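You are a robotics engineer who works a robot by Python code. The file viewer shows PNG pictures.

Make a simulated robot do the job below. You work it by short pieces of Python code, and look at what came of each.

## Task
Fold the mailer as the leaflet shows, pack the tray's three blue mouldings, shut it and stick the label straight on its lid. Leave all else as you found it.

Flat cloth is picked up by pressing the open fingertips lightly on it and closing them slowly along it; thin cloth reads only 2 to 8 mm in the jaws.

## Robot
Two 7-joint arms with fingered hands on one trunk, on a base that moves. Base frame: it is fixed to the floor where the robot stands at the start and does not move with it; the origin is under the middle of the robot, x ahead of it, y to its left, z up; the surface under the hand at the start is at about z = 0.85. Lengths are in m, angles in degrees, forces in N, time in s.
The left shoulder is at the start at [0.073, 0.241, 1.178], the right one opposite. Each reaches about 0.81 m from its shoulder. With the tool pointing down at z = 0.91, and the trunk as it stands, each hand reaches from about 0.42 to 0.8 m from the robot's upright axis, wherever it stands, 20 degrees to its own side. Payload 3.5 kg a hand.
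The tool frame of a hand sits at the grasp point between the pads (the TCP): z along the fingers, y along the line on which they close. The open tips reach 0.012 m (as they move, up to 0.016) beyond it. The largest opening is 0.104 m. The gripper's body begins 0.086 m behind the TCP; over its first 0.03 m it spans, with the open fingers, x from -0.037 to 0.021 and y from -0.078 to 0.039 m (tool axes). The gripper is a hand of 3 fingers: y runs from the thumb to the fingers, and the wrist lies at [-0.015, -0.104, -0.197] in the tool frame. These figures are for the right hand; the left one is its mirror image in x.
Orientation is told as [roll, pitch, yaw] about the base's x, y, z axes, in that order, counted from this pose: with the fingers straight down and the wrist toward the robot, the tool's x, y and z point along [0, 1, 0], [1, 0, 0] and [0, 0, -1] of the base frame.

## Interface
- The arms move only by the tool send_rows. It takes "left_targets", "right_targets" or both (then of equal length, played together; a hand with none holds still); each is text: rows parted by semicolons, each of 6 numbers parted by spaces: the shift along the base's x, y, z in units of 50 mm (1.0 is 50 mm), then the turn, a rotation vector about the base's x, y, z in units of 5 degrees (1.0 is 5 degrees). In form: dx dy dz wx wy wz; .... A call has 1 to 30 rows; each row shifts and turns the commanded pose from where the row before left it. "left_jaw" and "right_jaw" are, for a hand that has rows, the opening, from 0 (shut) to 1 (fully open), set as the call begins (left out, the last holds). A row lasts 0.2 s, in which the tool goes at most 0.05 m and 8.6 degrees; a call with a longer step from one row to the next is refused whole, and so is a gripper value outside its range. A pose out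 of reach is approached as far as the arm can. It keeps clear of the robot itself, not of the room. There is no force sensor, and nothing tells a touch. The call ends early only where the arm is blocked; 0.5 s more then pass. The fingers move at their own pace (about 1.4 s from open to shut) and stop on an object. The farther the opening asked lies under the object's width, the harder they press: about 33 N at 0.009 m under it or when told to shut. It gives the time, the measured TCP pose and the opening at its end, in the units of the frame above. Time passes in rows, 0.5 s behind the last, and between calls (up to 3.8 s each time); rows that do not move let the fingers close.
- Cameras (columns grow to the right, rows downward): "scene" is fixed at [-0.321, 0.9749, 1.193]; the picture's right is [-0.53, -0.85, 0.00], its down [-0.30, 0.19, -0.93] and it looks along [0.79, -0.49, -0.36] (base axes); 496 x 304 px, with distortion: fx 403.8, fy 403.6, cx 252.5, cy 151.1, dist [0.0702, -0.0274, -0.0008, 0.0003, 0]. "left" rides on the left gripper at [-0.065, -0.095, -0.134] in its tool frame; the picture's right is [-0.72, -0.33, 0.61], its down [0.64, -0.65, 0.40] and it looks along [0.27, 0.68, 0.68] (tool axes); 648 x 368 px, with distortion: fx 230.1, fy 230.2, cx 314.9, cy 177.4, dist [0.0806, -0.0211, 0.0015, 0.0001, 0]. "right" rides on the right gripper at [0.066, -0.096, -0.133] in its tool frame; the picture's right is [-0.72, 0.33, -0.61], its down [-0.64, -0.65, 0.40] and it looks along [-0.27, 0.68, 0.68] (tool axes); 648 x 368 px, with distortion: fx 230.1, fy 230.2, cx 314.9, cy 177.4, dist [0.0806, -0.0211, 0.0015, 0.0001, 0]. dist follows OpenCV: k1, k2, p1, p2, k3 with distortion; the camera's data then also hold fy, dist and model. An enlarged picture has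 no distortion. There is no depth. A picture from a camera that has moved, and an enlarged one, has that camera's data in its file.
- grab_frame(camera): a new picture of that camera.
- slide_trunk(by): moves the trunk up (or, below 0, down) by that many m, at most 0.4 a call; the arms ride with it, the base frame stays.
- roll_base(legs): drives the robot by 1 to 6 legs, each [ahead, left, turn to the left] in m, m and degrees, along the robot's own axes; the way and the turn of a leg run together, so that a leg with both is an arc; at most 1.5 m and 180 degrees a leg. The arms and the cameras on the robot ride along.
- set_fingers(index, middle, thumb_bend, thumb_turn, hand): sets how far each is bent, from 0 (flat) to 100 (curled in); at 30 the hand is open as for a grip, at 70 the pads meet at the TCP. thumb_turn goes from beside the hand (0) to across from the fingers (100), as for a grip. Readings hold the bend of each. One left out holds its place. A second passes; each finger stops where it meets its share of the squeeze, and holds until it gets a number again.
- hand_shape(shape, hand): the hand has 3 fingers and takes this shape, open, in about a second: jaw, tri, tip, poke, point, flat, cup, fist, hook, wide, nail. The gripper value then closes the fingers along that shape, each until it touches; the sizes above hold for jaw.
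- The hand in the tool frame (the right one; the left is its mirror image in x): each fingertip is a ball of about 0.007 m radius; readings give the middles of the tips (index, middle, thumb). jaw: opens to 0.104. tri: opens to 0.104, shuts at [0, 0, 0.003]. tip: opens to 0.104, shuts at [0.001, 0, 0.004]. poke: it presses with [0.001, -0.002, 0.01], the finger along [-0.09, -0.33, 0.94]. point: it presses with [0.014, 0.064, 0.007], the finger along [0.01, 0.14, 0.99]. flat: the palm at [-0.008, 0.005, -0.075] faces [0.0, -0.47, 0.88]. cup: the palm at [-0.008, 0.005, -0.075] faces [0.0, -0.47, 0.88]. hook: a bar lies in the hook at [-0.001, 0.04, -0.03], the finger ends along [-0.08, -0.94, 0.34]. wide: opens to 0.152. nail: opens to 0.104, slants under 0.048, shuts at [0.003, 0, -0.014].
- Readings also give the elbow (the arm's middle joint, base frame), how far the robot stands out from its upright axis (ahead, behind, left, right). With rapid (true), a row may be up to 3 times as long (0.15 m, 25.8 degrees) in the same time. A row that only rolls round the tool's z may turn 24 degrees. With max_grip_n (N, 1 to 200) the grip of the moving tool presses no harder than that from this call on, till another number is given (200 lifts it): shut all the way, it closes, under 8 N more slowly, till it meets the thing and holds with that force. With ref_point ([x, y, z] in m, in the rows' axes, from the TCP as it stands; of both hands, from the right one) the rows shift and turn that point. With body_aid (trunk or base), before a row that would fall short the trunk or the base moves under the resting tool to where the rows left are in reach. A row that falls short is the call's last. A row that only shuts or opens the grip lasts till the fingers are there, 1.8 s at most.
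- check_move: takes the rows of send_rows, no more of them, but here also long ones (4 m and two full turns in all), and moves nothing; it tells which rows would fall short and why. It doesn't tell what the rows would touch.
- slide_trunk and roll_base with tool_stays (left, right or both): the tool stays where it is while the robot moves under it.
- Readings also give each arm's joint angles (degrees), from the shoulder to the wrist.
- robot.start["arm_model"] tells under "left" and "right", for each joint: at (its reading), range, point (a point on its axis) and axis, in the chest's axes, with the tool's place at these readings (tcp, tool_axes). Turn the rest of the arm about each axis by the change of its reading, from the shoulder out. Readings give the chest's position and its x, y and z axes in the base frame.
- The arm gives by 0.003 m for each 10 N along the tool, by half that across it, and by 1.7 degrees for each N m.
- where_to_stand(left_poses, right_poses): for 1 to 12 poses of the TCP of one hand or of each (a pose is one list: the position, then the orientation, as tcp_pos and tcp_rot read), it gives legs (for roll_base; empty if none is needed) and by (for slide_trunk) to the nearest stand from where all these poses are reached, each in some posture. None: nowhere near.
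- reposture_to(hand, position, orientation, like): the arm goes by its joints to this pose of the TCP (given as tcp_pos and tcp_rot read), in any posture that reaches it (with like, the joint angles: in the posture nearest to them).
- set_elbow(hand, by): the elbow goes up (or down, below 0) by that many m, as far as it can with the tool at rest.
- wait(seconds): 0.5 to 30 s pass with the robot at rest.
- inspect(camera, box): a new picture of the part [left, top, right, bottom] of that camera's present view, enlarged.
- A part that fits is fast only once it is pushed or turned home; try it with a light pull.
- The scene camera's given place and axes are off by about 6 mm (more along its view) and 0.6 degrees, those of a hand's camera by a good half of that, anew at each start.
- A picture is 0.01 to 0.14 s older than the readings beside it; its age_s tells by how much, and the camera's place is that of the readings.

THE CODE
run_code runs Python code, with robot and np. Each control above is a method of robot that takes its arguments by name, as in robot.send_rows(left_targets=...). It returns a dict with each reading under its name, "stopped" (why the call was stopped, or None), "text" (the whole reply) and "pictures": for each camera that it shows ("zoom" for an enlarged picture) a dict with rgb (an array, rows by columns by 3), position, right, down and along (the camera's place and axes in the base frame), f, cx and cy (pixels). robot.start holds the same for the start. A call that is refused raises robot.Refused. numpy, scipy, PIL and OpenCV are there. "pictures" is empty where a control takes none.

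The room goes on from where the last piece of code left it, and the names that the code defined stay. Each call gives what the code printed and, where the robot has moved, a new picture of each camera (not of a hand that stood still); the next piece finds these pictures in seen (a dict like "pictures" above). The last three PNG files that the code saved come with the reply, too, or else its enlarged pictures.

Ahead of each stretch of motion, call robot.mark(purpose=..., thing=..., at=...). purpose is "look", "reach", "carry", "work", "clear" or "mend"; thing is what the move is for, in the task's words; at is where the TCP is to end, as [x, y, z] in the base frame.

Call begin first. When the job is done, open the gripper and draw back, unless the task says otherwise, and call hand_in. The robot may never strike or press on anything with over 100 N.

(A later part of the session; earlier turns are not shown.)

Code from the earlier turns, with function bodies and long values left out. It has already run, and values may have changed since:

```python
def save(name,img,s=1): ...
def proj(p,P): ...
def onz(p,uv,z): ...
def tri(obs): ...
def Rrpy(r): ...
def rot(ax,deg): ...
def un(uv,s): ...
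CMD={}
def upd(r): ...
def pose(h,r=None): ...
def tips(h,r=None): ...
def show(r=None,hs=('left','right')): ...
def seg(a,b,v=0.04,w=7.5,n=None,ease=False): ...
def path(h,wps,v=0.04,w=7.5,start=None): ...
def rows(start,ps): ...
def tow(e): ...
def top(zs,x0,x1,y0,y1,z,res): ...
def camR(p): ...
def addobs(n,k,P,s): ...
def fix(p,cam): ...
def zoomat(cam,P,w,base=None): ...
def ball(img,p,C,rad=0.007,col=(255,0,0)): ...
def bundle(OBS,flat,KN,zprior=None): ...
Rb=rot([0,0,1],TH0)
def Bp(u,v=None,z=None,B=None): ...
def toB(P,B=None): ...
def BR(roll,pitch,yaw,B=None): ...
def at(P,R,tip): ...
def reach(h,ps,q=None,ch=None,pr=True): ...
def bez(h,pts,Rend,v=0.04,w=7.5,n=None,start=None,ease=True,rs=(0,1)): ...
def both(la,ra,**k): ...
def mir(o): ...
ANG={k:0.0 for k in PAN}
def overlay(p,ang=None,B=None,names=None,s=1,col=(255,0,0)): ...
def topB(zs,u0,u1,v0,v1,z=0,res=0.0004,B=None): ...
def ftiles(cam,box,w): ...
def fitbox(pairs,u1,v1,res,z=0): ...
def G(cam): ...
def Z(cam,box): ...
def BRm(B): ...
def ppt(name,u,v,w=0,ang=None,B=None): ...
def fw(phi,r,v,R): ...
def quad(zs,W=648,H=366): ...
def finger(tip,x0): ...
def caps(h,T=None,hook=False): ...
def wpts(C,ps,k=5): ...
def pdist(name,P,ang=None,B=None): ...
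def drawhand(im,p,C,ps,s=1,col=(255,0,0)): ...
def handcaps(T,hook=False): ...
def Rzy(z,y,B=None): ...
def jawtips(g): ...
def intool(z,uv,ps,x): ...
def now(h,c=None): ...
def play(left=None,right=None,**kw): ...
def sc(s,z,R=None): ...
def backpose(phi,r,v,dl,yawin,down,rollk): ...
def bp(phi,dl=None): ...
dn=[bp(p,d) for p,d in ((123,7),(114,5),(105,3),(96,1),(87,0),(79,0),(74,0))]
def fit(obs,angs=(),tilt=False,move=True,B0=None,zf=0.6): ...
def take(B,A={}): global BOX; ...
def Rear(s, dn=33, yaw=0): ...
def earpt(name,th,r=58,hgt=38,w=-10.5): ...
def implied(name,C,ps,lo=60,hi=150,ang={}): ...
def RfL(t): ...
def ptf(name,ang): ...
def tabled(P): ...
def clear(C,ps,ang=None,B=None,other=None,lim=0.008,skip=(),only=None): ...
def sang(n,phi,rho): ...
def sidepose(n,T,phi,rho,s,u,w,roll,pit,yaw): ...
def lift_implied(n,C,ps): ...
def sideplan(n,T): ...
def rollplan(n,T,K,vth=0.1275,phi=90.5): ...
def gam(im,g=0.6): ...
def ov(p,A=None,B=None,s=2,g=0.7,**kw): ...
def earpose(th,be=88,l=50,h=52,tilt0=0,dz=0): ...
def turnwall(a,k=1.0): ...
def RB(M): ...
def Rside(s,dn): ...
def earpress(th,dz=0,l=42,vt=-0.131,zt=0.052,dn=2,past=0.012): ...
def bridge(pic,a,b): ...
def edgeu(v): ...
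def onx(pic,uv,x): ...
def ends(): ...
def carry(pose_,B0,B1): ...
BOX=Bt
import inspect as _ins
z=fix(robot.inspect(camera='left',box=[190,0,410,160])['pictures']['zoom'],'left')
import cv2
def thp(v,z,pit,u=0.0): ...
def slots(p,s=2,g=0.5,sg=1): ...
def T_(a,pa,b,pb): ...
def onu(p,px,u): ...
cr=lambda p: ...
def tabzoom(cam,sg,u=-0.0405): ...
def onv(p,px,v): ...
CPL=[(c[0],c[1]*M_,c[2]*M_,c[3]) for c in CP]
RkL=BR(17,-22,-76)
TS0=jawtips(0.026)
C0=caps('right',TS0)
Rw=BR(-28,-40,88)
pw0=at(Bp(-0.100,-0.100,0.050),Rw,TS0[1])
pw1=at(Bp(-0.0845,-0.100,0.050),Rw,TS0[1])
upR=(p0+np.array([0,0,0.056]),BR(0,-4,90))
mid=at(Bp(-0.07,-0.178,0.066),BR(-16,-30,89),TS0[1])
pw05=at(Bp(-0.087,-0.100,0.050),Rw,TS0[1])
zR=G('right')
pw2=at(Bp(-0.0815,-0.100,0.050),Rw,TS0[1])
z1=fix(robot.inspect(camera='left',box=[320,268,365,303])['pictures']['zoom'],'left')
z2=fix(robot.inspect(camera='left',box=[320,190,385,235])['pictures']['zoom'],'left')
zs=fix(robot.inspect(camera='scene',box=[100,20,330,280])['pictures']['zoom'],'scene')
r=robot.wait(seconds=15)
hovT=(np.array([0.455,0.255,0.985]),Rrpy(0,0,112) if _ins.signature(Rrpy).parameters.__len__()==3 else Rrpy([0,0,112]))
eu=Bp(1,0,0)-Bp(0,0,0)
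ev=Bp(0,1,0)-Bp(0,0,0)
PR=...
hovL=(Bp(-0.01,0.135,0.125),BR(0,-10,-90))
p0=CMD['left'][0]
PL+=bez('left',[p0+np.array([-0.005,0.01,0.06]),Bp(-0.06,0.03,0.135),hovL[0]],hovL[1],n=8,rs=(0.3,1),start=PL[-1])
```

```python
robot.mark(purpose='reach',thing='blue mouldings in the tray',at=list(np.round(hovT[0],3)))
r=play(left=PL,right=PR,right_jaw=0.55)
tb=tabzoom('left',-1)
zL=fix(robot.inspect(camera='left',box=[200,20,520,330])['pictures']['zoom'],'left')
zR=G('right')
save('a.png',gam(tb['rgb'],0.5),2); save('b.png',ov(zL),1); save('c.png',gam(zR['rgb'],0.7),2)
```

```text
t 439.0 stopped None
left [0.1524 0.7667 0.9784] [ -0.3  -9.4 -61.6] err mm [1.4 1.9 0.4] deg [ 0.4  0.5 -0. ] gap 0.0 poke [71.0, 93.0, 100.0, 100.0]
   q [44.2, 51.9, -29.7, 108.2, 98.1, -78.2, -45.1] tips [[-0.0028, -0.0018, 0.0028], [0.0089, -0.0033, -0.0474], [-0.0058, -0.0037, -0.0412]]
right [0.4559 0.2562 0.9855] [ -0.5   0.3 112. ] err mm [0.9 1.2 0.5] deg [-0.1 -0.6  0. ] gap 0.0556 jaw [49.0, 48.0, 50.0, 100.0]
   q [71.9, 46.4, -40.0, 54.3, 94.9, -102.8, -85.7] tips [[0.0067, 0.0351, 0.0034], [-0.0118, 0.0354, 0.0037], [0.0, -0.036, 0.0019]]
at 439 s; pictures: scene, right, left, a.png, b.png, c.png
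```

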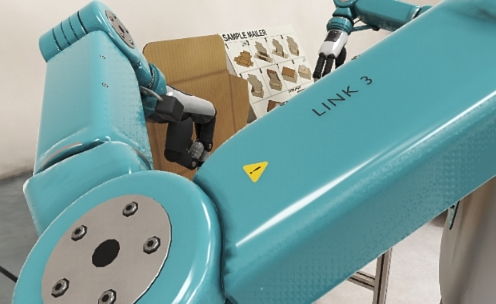

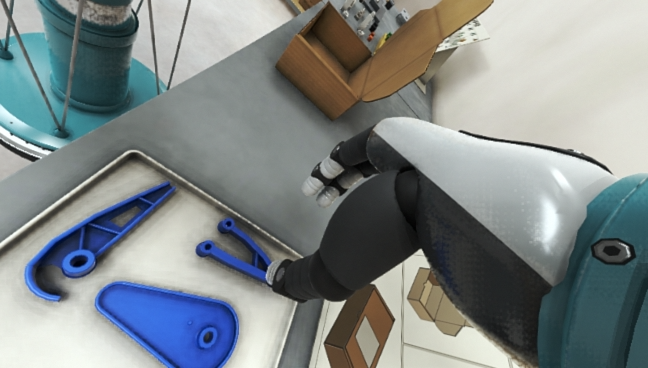

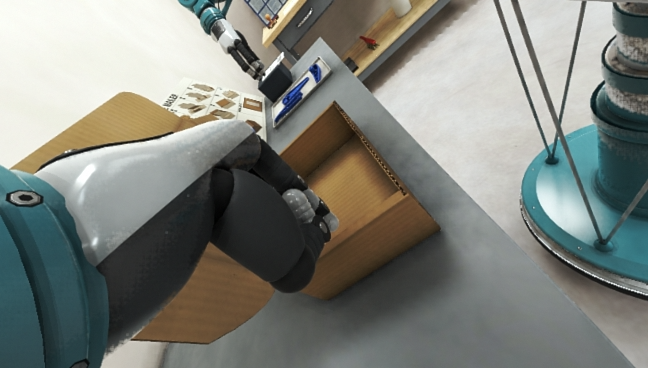

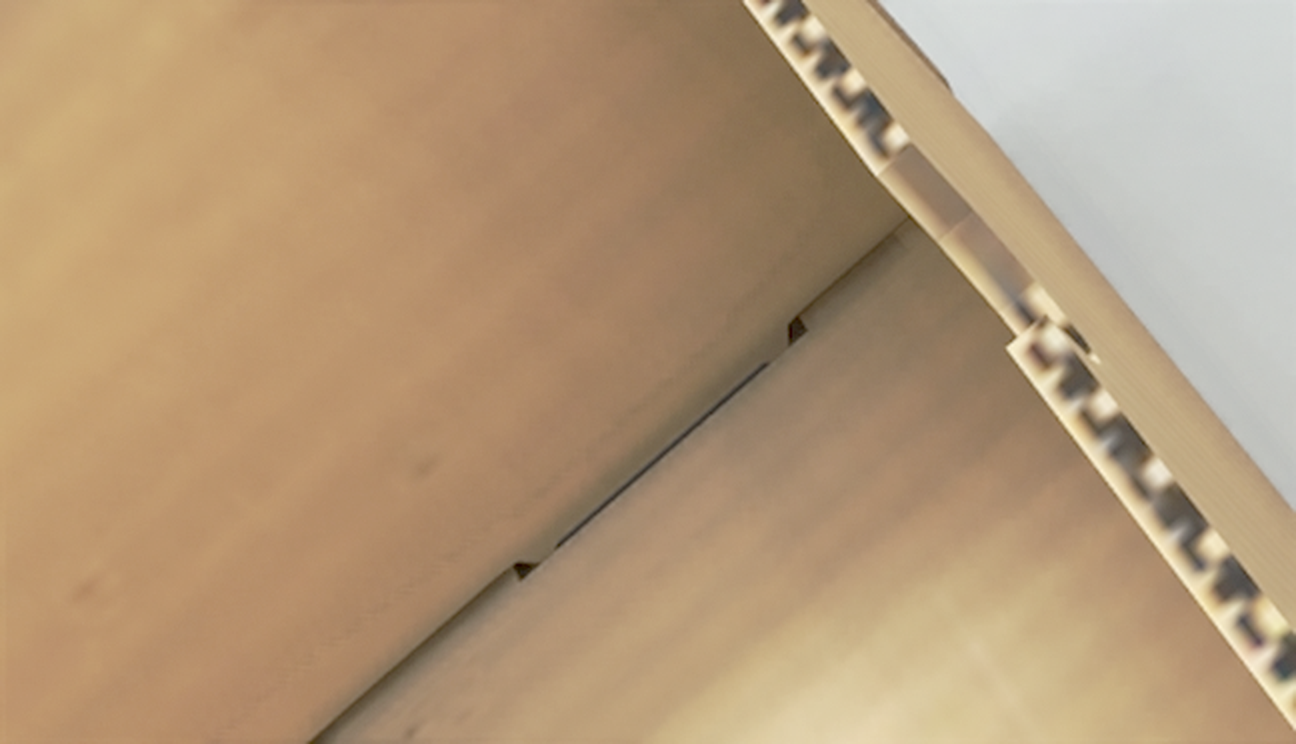

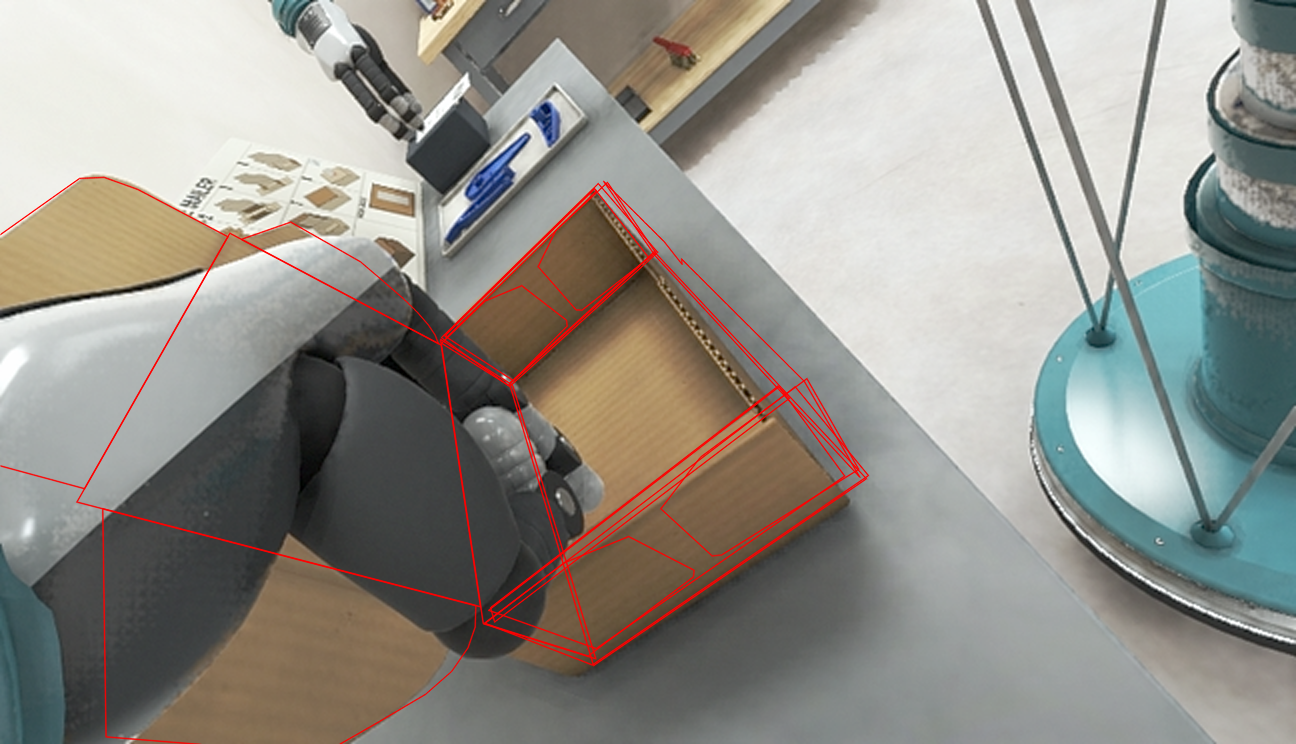

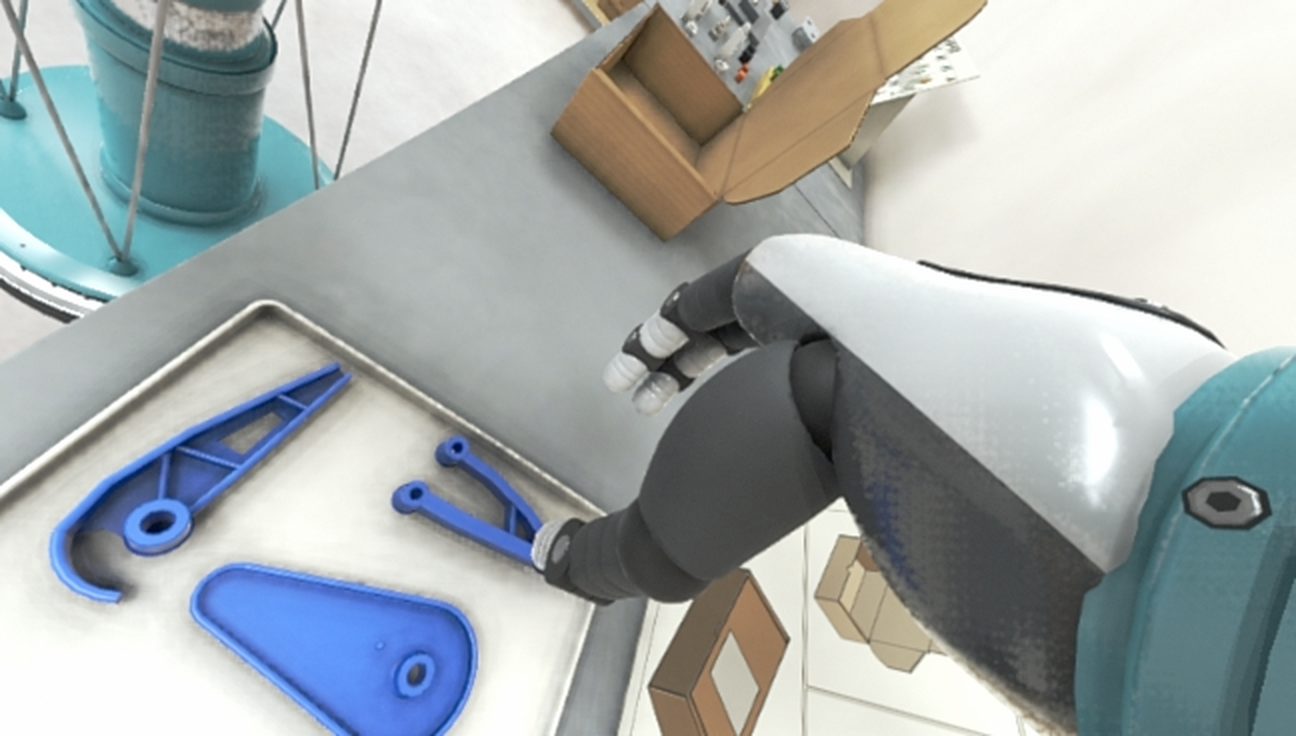

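```python
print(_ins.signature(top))
zT=fix(robot.inspect(camera='right',box=[10,170,330,368])['pictures']['zoom'],'right')
zTL=fix(robot.inspect(camera='left',box=[266,52,338,132])['pictures']['zoom'],'left')
def ortho(p,x0,x1,y0,y1,z,res=0.0003,grid=0.02,g=0.8):
    xs=np.arange(x1,x0,-res); ys=np.arange(y1,y0,-res)
    X,Y=np.meshgrid(xs,ys,indexing='ij')
    q=proj(p,np.stack([X.ravel(),Y.ravel(),np.full(X.size,z)],1)).reshape(len(xs),len(ys),2).astype(np.float32)
    img=cv2.remap(gam(p['rgb'],g),q[...,0],q[...,1],cv2.INTER_CUBIC)
    img=np.ascontiguousarray(img)
    for x in np.arange(np.ceil(x0/grid)*grid,x1,grid):
        i=int(round((x1-x)/res)); img[i,::4]=(255,0,0); cv2.putText(img,'%.2f'%x,(2,i-2),0,0.45,(200,0,0),1)
    for y in np.arange(np.ceil(y0/grid)*grid,y1,grid):
        j=int(round((y1-y)/res)); img[::4,min(j,img.shape[1]-1)]=(255,0,0); cv2.putText(img,'%.2f'%y,(j+2,12),0,0.45,(200,0,0),1)
    return img
save('a.png',ortho(zT,0.31,0.59,0.08,0.35,0.865),1); save('b.png',gam(zTL['rgb'],0.6),2); save('c.png',gam(zT['rgb'],0.7),2)
```

```text
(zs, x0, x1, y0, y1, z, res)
at 439 s; pictures: a.png, b.png, c.png
```

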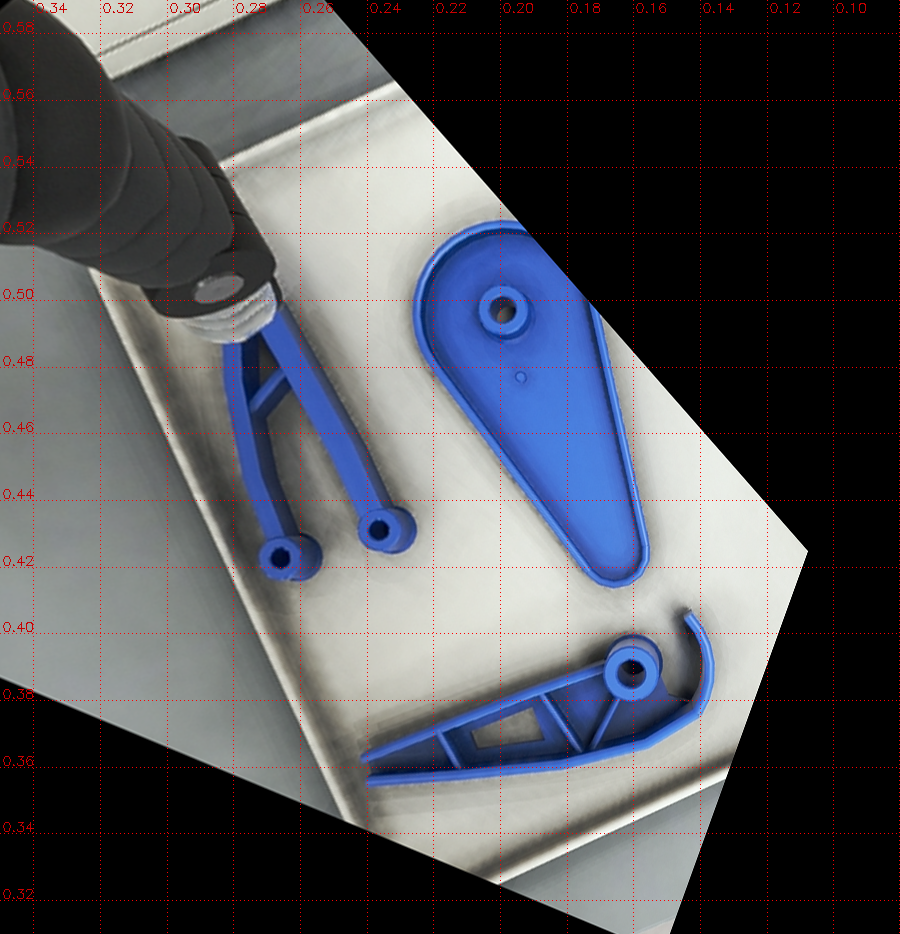

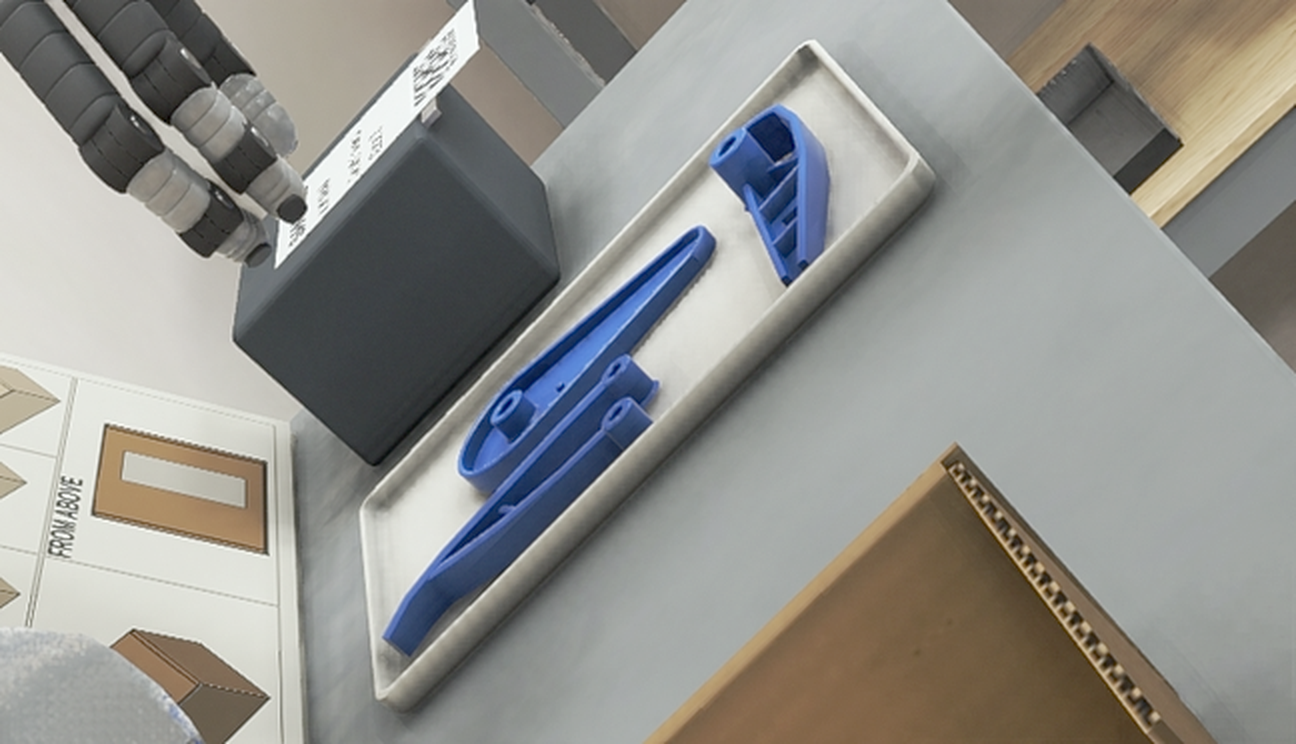

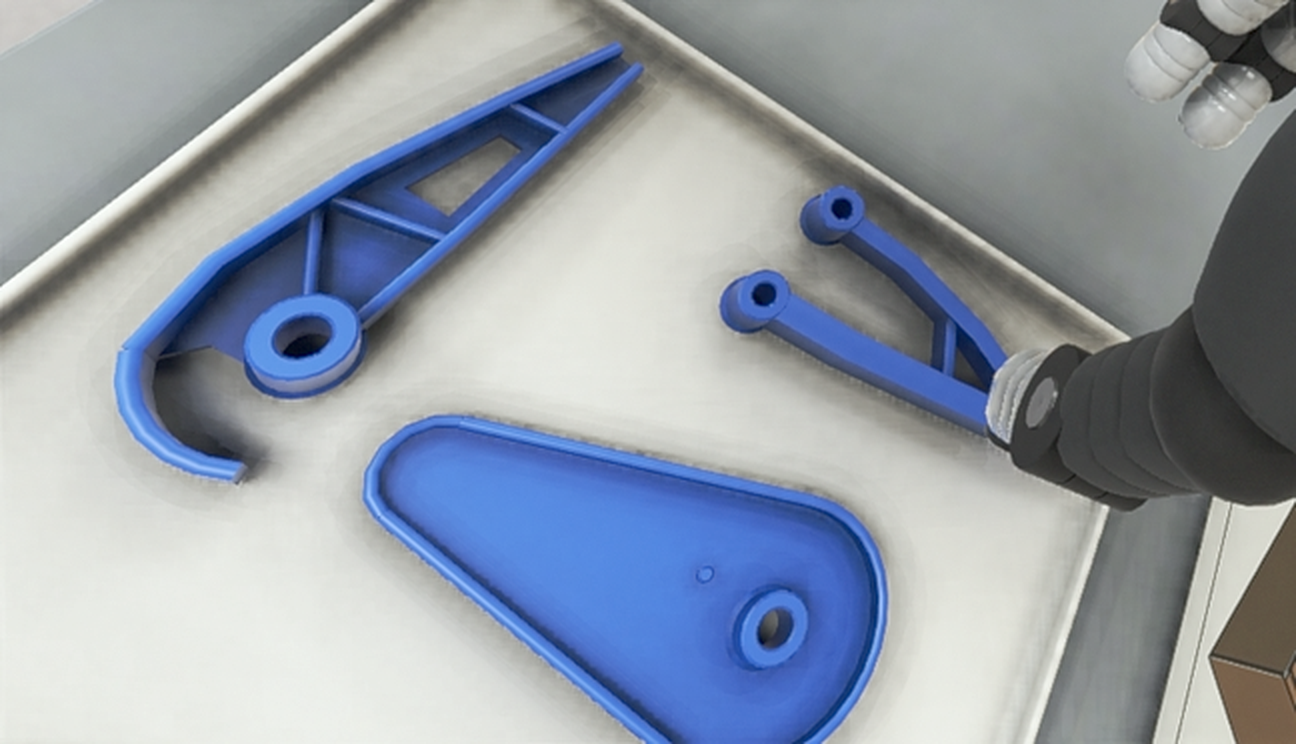

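```python
for nm,pa,pb in (('lever boss',(304,337),(727,147)),('cover boss',(772,627),(507,406)),('fork boss R',(764,293),(617,372)),('fork boss L',(841,208),(617,414)),('cover tip',(385,447),(705,228)),('lever tip',(620,46),(803,262)),('lever tip2',(641,67),(786,279))):
    r=tri([(zT,un(pa,2)),(zTL,un(pb,2))]); print(nm,np.round(r[0],4),np.round(r[1],1).tolist())
r=tri([(zR,un((265,300),2)),(zTL,un((917,160),2))]); print('rim',np.round(r[0],4),np.round(r[1],1).tolist())
for nm,px,z_ in (('fork tail top',(383,637),0.866),('fork neck',(430,572),0.866),('rim far-left',(381,700),0.862),('rim bottom',(400,712),0.85),('tray bottom near',(934,178),0.85)):
    print(nm,np.round(onz(zTL,un(px,2),z_),4))
```

```text
lever boss [0.3906 0.161  0.8736] [[2.9, 1.2], [1.0, -1.3]]
cover boss [0.4977 0.1997 0.8628] [[1.3, 0.4], [0.8, -0.4]]
fork boss R [0.4315 0.2373 0.8639] [[1.3, 0.5], [0.9, -0.7]]
fork boss L [0.4232 0.2666 0.8644] [[1.3, 0.6], [1.0, -0.7]]
cover tip [0.4155 0.1625 0.8574] [[1.8, 0.6], [0.7, -0.8]]
lever tip [0.3548 0.2424 0.8596] [[1.5, 0.9], [0.9, -1.1]]
lever tip2 [0.3619 0.244  0.859 ] [[1.1, 0.7], [0.7, -0.9]]
rim [0.3123 0.2312 0.8601] [[1.0, 0.7], [0.9, -1.5]]
fork tail top [[0.5209 0.308  0.866 ]]
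fork neck [[0.5049 0.2868 0.866 ]]
rim far-left [[0.5151 0.3378 0.862 ]]
rim bottom [[0.5238 0.3273 0.85  ]]
tray bottom near [[0.3153 0.2253 0.85  ]]
at 439 s; pictures: none, as the robot has not moved
```

```python
def RW(roll,pitch,yaw): return BR(roll,pitch,yaw-BOX['th'])
def ok(h,poses):
    t=robot.check_move(**{h+'_targets':rows(CMD[h],poses)})['text'].split('\n')[0]
    return t[:170]
for nm,P_ in (('fork',(0.475,0.268,0.862)),('cover',(0.480,0.192,0.862))):
    for ro,yw in ((0,107),(0,100),(-4,107),(-4,100),(-7,107),(-7,100)):
        print(nm,ro,yw,ok('right',[(np.array(P_),RW(ro,0,yw))]))
print(robot.where_to_stand(right_poses=[[0.480,0.192,0.862,0,0,112],[0.475,0.268,0.862,0,0,107],[0.2,0.70,0.87,0,0,117]])['text'])
```

```text
fork 0 107 every row is in reach
fork 0 100 every row is in reach
fork -4 107 every row is in reach
fork -4 100 every row is in reach
fork -7 107 every row is in reach
fork -7 100 every row is in reach
cover 0 107 right hand would fall short: row 1 (row 1: the arm is stretched; short by 0.011 m and 0.0 degrees; the last pose is in reach with the trunk moved by -0.15 m; with body_ai
cover 0 100 every row is in reach
cover -4 107 every row is in reach
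cover -4 100 every row is in reach
cover -7 107 every row is in reach
cover -7 100 every row is in reach
legs: [[0.075, -0.075, 0.0]]
by: -0.1
at 439 s; pictures: scene
```

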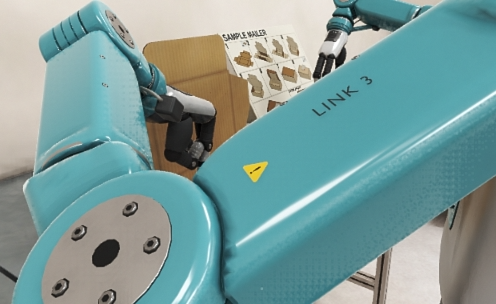

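```python
obs=[(zL,un((850,503),2),'outL',(-78,118.5,-3)),(zL,un((773,417),2),'outL',(-78,192,-3)),(zL,un((573,677),2),'outL',(78,118.5,-3)),
     (zL,un((595,189),2),'front',(-148.5,-115.5,-3)),
     (zR,un((552,135),2),'outR',(-78,-118.5,-3)),(zR,un((665,241),2),'outR',(78,-118.5,-3)),(zR,un((596,68),2),'outR',(-78,-192,-3)),
     (zR,un((886,76),2),'lid',(298.7,-107.5,0)),(zR,un((851,143),2),'wingR',(216,-170.7,0)),(zR,un((872,96),2),'wingR',(270,-170.7,0))]
ANG['back']=85; ANG['front']=89; ANG['outR']=90.5
res=fit(obs,angs=('lid',),B0=BOX)
take(*res); BOX['C'][2]=0.853; BOX.pop('pi',None); BOX.pop('ro',None)
gF=(np.array([0.4755,0.2675,0.8645]),RW(0,0,107))
robot.mark(purpose='reach',thing='blue moulding (fork)',at=list(np.round(gF[0],3)))
PR=bez('right',[gF[0]+np.array([0,0,0.07]),gF[0]],gF[1],n=6,rs=(0,0.6))
r=play(right=PR,right_jaw=0.36)
print(np.round(tips('right'),4))
zT=fix(robot.inspect(camera='right',box=[230,150,400,300])['pictures']['zoom'],'right')
zTL=fix(robot.inspect(camera='left',box=[266,82,316,132])['pictures']['zoom'],'left')
save('a.png',gam(zT['rgb'],0.7),2); save('b.png',gam(zTL['rgb'],0.6),2)
```

```text
res [ 0.8  0.2  1.1  0.7  1.5  4.7  0.2  0.5 53.2 26.5]
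C [0.231  0.6556 0.8552] th 26.6 pi -0.0 ro -0.0 {'lid': 1.3}
t 440.6 stopped None
right [0.4774 0.2675 0.8658] [ -0.2  -0.1 107.4] err mm [1.9 0.  1.3] deg [ 0.2 -0.2  0.4] gap 0.036 jaw [56.0, 56.0, 56.0, 100.0]
   q [68.2, 35.8, -41.2, 31.3, 88.9, -91.1, -100.3] tips [[0.007, 0.0249, 0.0042], [-0.0116, 0.0265, 0.004], [-0.0004, -0.0266, 0.0032]]
[[0.4633 0.2892 0.8616]
 [0.4806 0.2963 0.8619]
 [0.4857 0.2422 0.8626]]
at 441 s; pictures: scene, right, a.png, b.png
```

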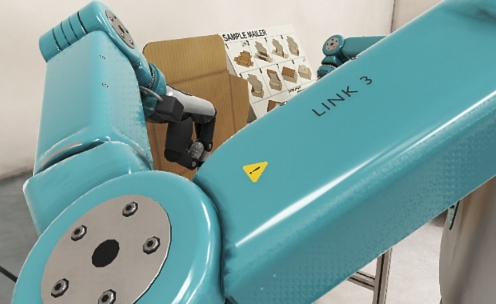

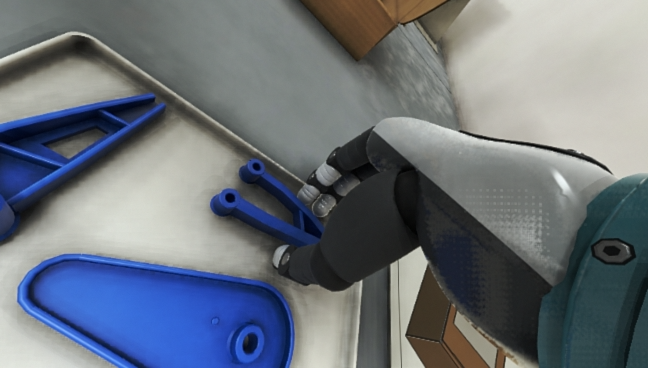

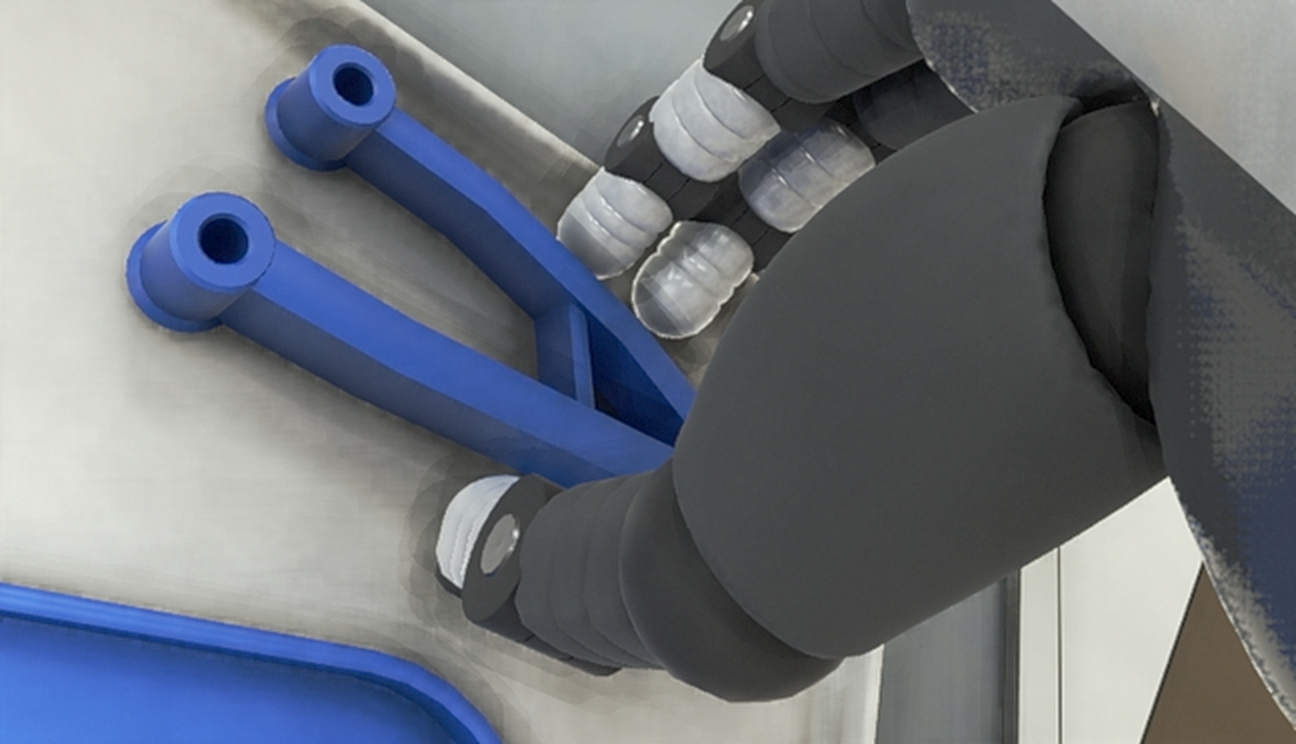

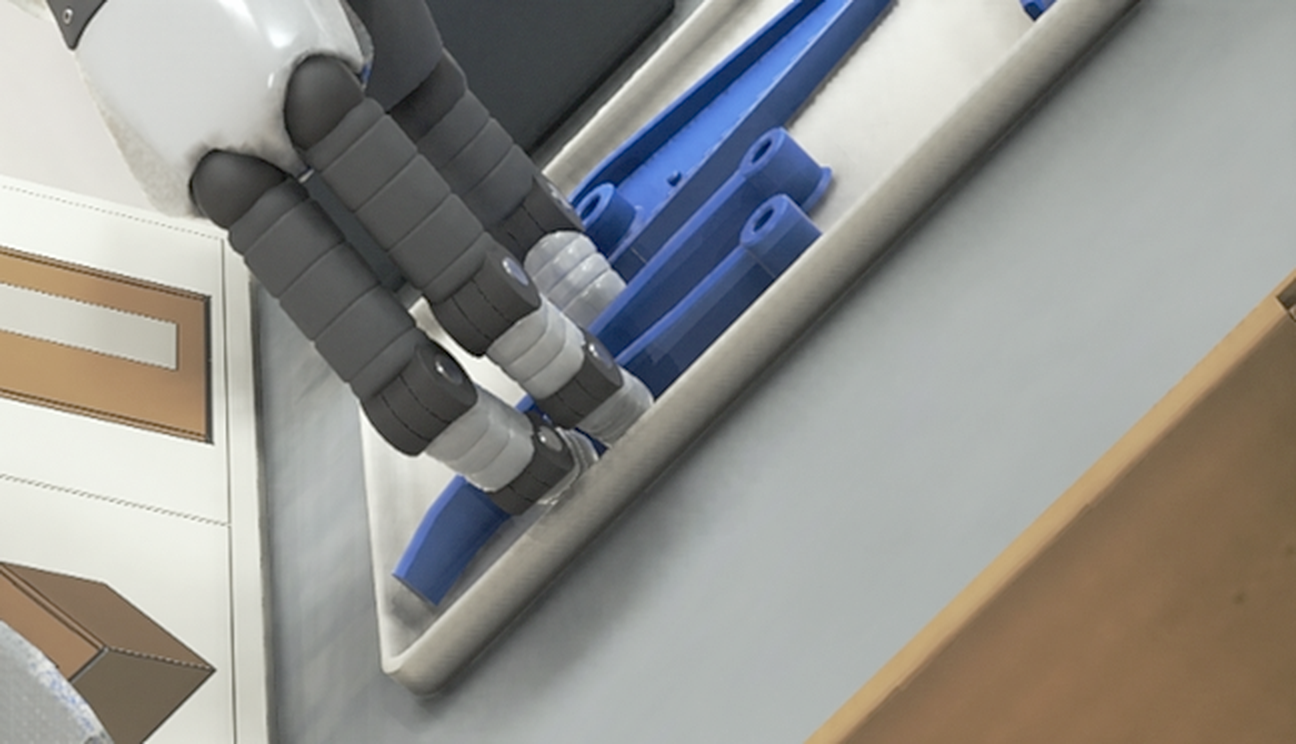

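```python
ANG['lid']=-3.5
g2=(gF[0]-np.array([0.001,0,0.002]),gF[1])
r=play(right=[g2])
r=play(right=[g2],right_jaw=0.0,max_grip_n=14)
robot.mark(purpose='carry',thing='blue moulding (fork)',at=list(np.round(Bp(0.008,0.055,0.014),3)))
zT=fix(robot.inspect(camera='right',box=[200,140,400,300])['pictures']['zoom'],'right')
save('a.png',gam(zT['rgb'],0.7),2)
```

```text
t 441.0 stopped None
right [0.4773 0.2673 0.8656] [ -0.4   0.  107.4] err mm [ 2.8 -0.2  3.1] deg [ 0.1 -0.4  0.4] gap 0.0362 jaw [56.0, 56.0, 56.0, 100.0]
   q [68.1, 35.9, -41.1, 31.4, 88.9, -91.0, -100.3] tips [[0.007, 0.0249, 0.0042], [-0.0116, 0.0265, 0.004], [-0.0004, -0.0266, 0.0032]]
t 441.8 stopped None
right [0.476  0.2674 0.8673] [ -0.3   0.1 107.4] err mm [ 1.5 -0.1  4.8] deg [-0.  -0.3  0.4] gap 0.0222 jaw [60.0, 62.0, 61.0, 100.0]
   q [68.1, 36.0, -41.1, 31.7, 88.9, -91.1, -100.2] tips [[0.0062, 0.0195, 0.0039], [-0.0113, 0.0182, 0.0038], [0.0, -0.0207, 0.004]]
at 442 s; pictures: scene, right, a.png
```

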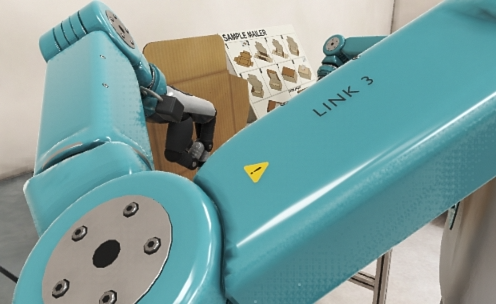

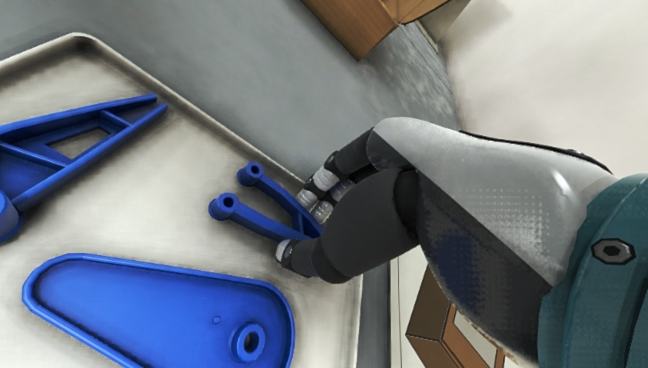

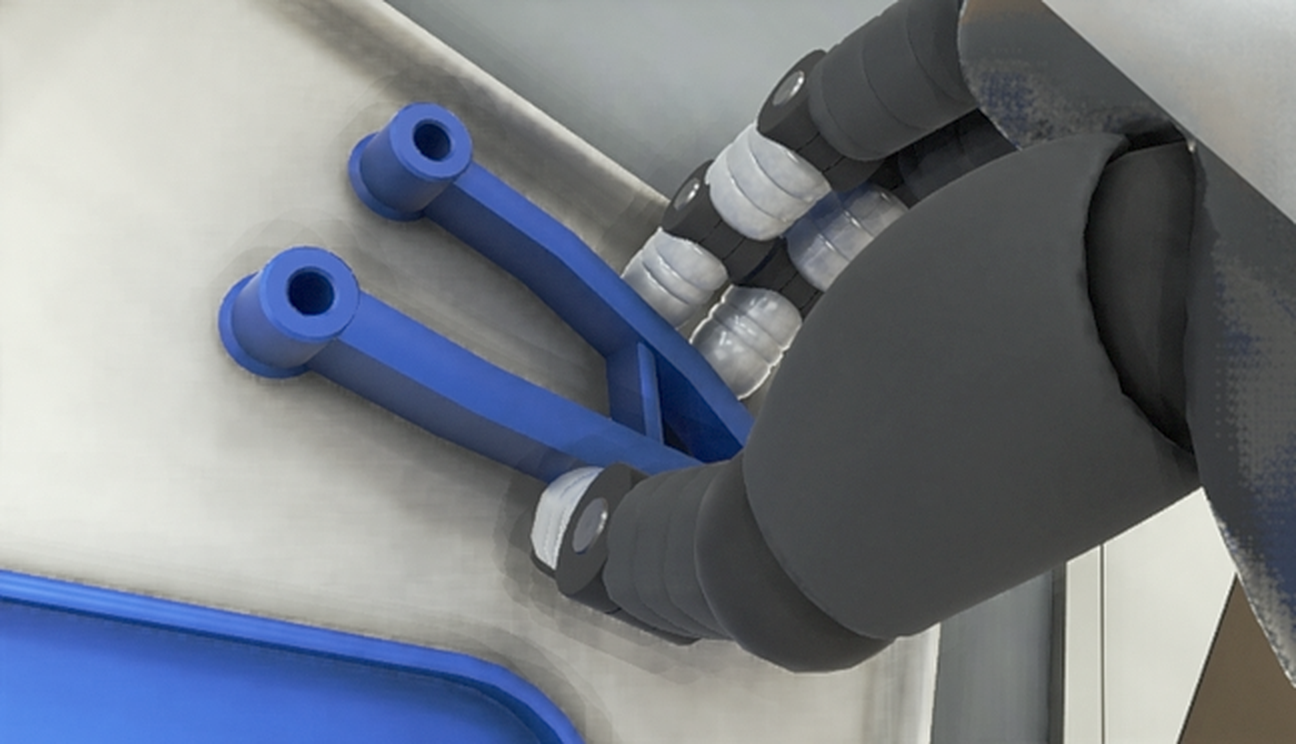

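```python
pS=G('scene');pL=G('left');pR=G('right')
save('s',ov(pS),1);save('l',ov(pL),1);save('r',gam(pR['rgb'],0.8),2)
```

```text
Traceback (most recent call last):
  File "code237", line 2, in <module>
    save('s',ov(pS),1);save('l',ov(pL),1);save('r',gam(pR['rgb'],0.8),2)
    ~~~~^^^^^^^^^^^^^^
  File "code2", line 9, in save
    im.save(name)
    ~~~~~~~^^^^^^
ValueError: unknown file extension:
at 442 s; pictures: none, as the robot has not moved
```

```python
save('s.png',ov(pS),1);save('l.png',ov(pL),1);save('r.png',gam(pR['rgb'],0.8),2)
```

```text
at 442 s; pictures: s.png, l.png, r.png
```

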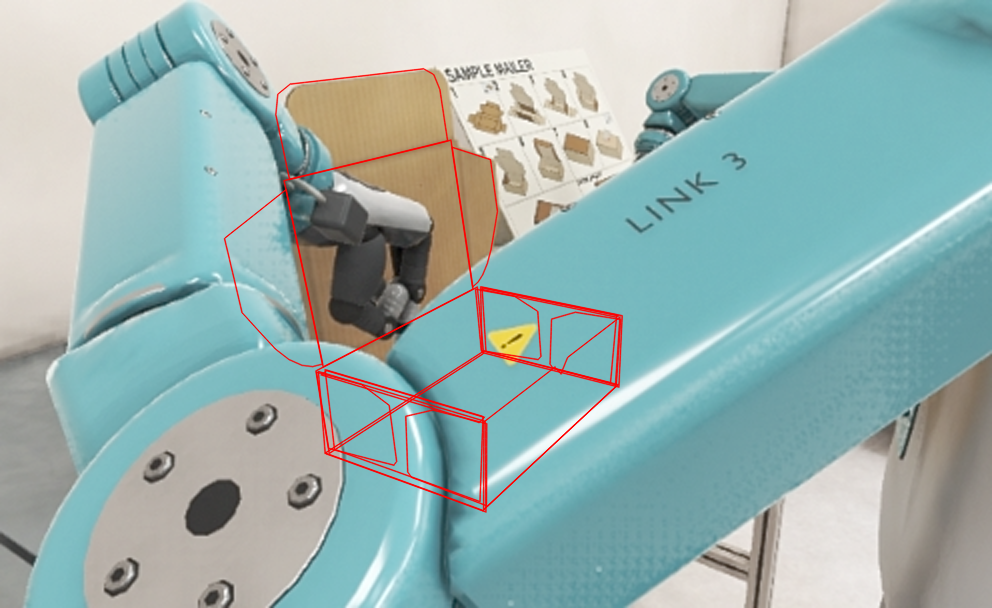

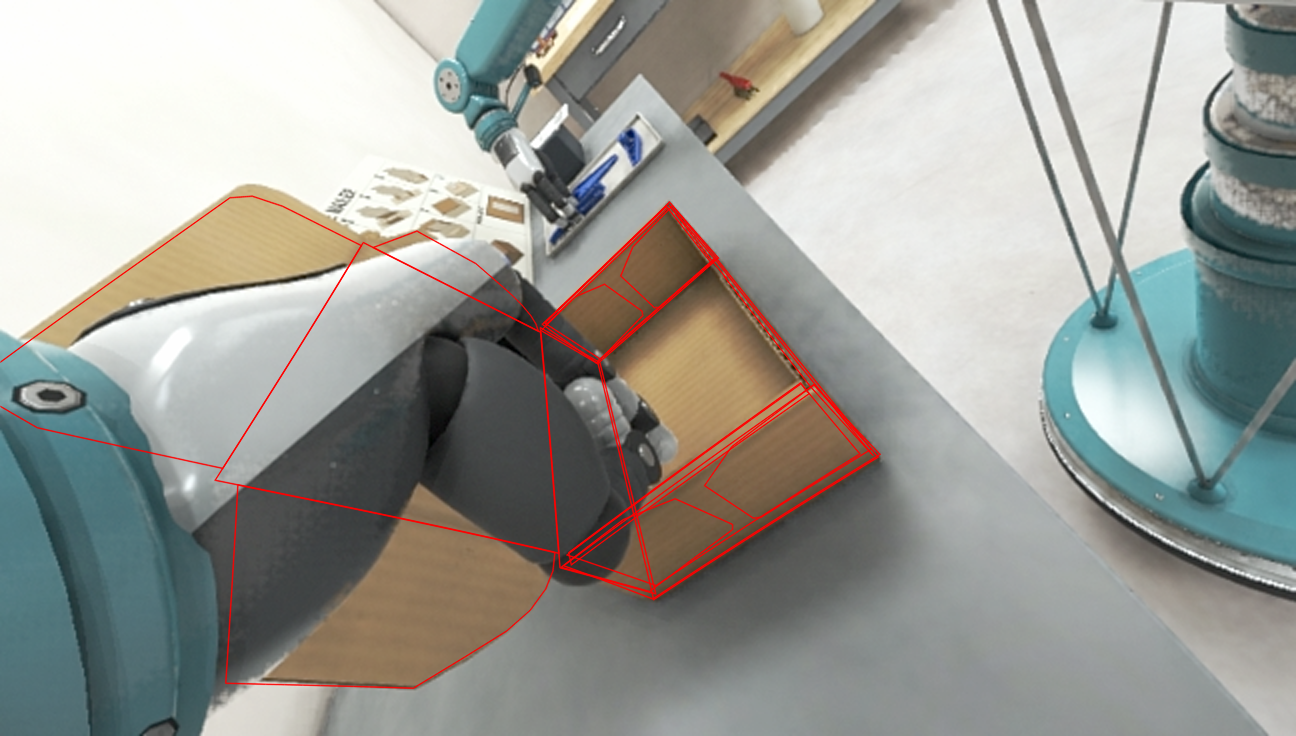

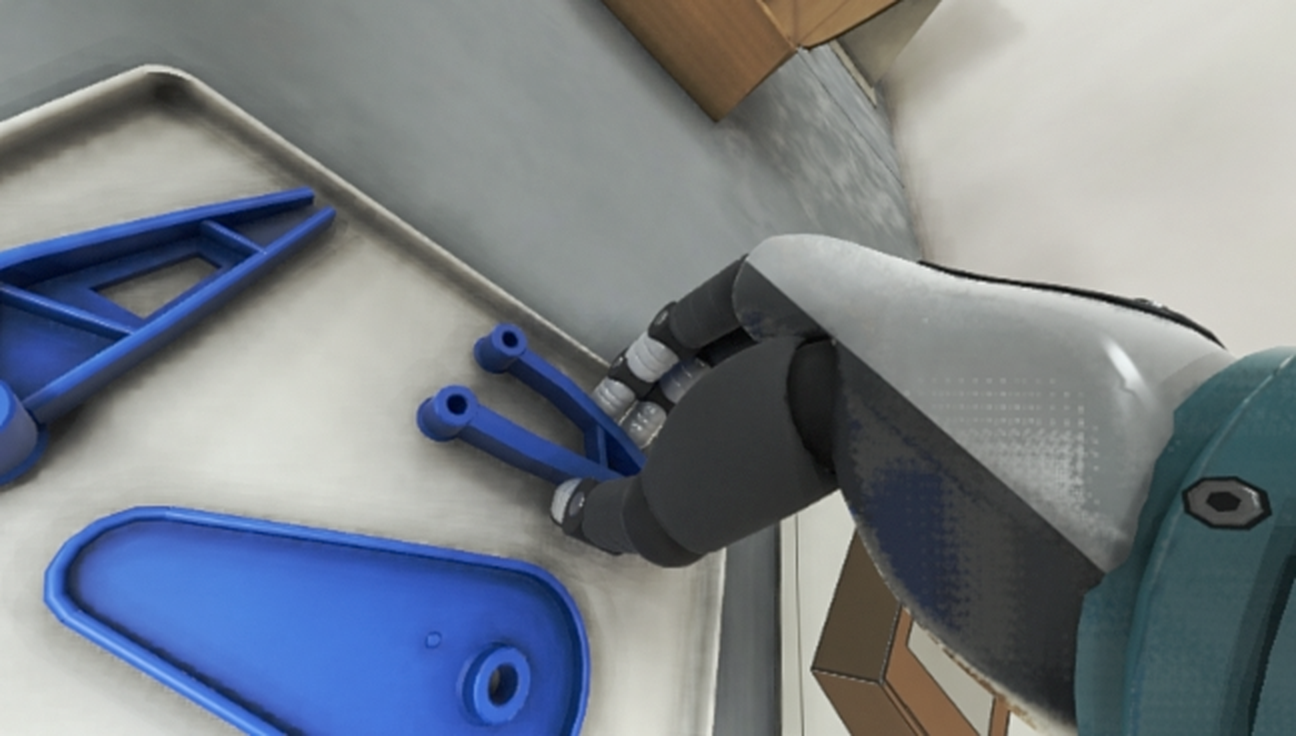

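```python
P0,Rr=CMD['right']
print(toB(P0))
robot.mark(purpose='carry',thing='blue moulding (fork)',at=list(map(float,Bp(0.008,0.055,0.014))))
up=bez('right',[P0+[0,0,0.04],P0+[-0.005,0.01,0.075]],Rr,n=5)
print(ok('right',up))
play(right=up)
pR=G('right');pL=G('left')
save('r.png',gam(pR['rgb'],0.8),2)
```

```text
[ 0.0441 -0.4561  0.0095]
every row is in reach
t 443.3 stopped None
right [0.4702 0.2757 0.94  ] [ -0.3   0.1 107.4] err mm [ 0.7 -1.8  2.5] deg [-0.  -0.3  0.4] gap 0.0189 jaw [61.0, 63.0, 62.0, 100.0]
   q [69.6, 42.7, -41.9, 49.3, 93.3, -95.3, -86.0] tips [[0.0059, 0.0186, 0.004], [-0.0111, 0.0159, 0.0035], [-0.0001, -0.0197, 0.0035]]
at 443 s; pictures: scene, right, r.png
```

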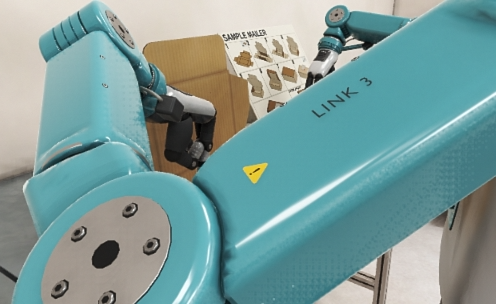

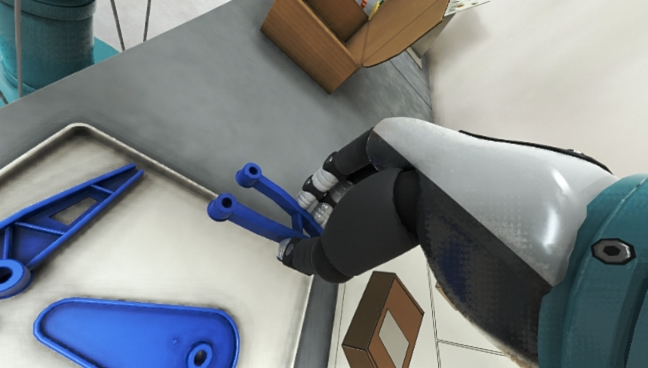

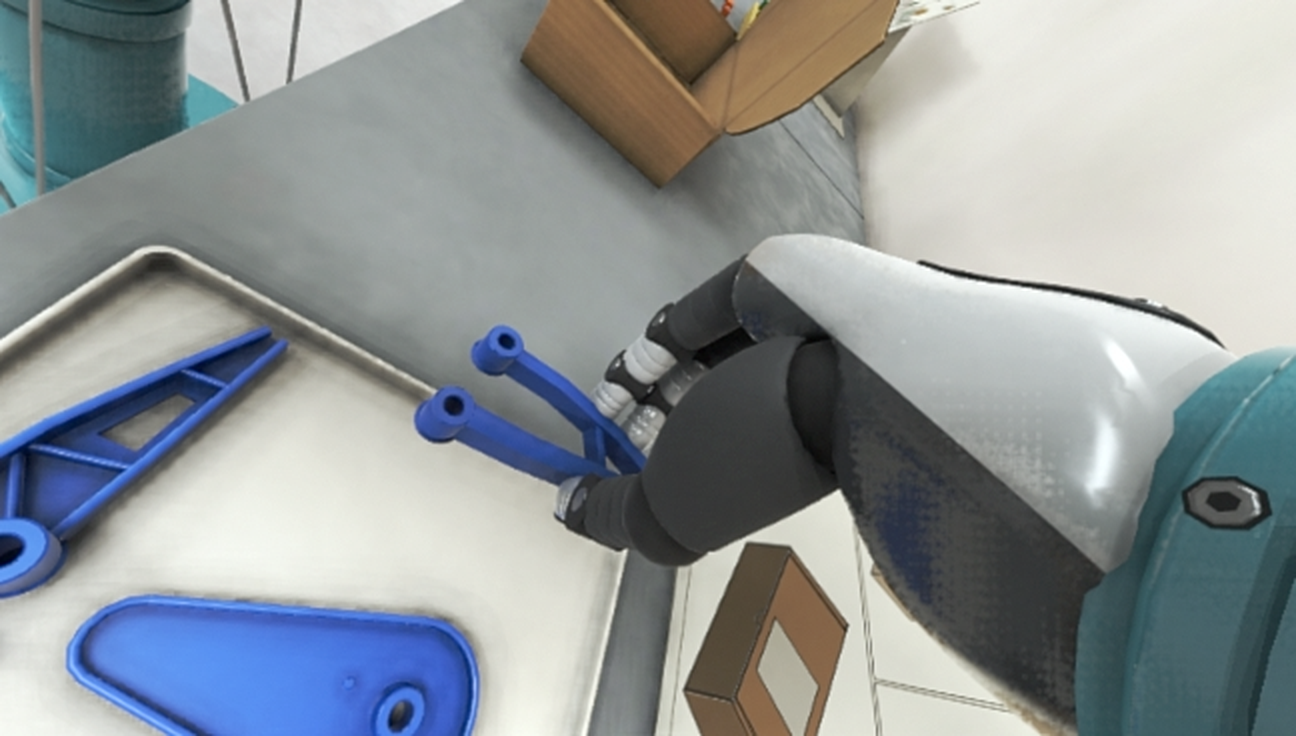

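```python
T=pose('right')
for px in [(252,170),(227,202),(237,178),(209,210)]:
    P=onz(pR,px,T[0][2]+0.001)
    print(np.round(T[1].T@(P-T[0]),4))
z=fix(robot.inspect(camera='left',box=[215,60,335,140])['pictures']['zoom'],'left')
save('z.png',gam(z['rgb'],0.8),1)
Rb=BR(0,0,90)
path=bez('right',[Bp(0.02,-0.33,0.125),Bp(0.003,-0.02,0.135),Bp(0.004,0.055,0.125),Bp(0.004,0.055,0.095)],Rb,v=0.04)
print(len(path),ok('right',path))
for p in path: print(np.round(toB(p[0])*1000))
dn=seg(path[-1],(Bp(0.004,0.055,0.012),Rb),n=4)
print(ok('right',path+dn))
```

```text
Traceback (most recent call last):
  File "code240", line 4, in <module>
    print(np.round(T[1].T@(P-T[0]),4))
                   ~~~~~~^^~~~~~~~
ValueError: matmul: Input operand 1 has a mismatch in its core dimension 0, with gufunc signature (n?,k),(k,m?)->(n?,m?) (size 1 is different from 3)
at 443 s; pictures: none, as the robot has not moved
```

```python
print(T)
print(onz(pR,(252,170),0.94))
```

```text
(array([0.4702, 0.2757, 0.94  ]), array([[-0.9542, -0.299 ,  0.0055],
       [-0.299 ,  0.9542, -0.0001],
       [-0.0052, -0.0017, -1.    ]]))
[[0.4158 0.2688 0.94  ]]
at 443 s; pictures: none, as the robot has not moved
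```

```python
T=pose('right')
for px in [(252,170),(227,202),(237,178),(209,210)]:
    P=onz(pR,px,T[0][2]+0.001)[0]
    print(np.round(T[1].T@(P-T[0]),4))
z=fix(robot.inspect(camera='left',box=[215,60,335,140])['pictures']['zoom'],'left')
save('z.png',gam(z['rgb'],0.8),1)
Rb=BR(0,0,90)
path=bez('right',[Bp(0.02,-0.33,0.125),Bp(0.003,-0.02,0.135),Bp(0.004,0.055,0.125),Bp(0.004,0.055,0.095)],Rb,v=0.04)
print(len(path),ok('right',path))
for p in path: print(np.round(toB(p[0])*1000))
dn=seg(path[-1],(Bp(0.004,0.055,0.012),Rb),n=4)
print(ok('right',path+dn))
```

```text
[ 0.054   0.009  -0.0013]
[ 0.0536 -0.0202 -0.0012]
[ 0.0581 -0.0032 -0.0013]
[ 0.0584 -0.0301 -0.0013]
23 every row is in reach
[  42. -433.   88.]
[  39. -417.   93.]
[  36. -396.   97.]
[  33. -371.  102.]
[  29. -341.  107.]
[  26. -308.  111.]
[  22. -272.  115.]
[  19. -233.  118.]
[  16. -194.  121.]
[  13. -155.  123.]
[  11. -118.  124.]
[  9. -84. 124.]
[  8. -53. 124.]
[  6. -26. 123.]
[  5.  -3. 121.]
[  5.  15. 118.]
[  4.  29. 115.]
[  4.  39. 112.]
[  4.  47. 108.]
[  4.  51. 105.]
[  4.  54. 101.]
[ 4. 55. 98.]
[ 4. 55. 95.]
every row is in reach
at 443 s; pictures: scene, z.png
```

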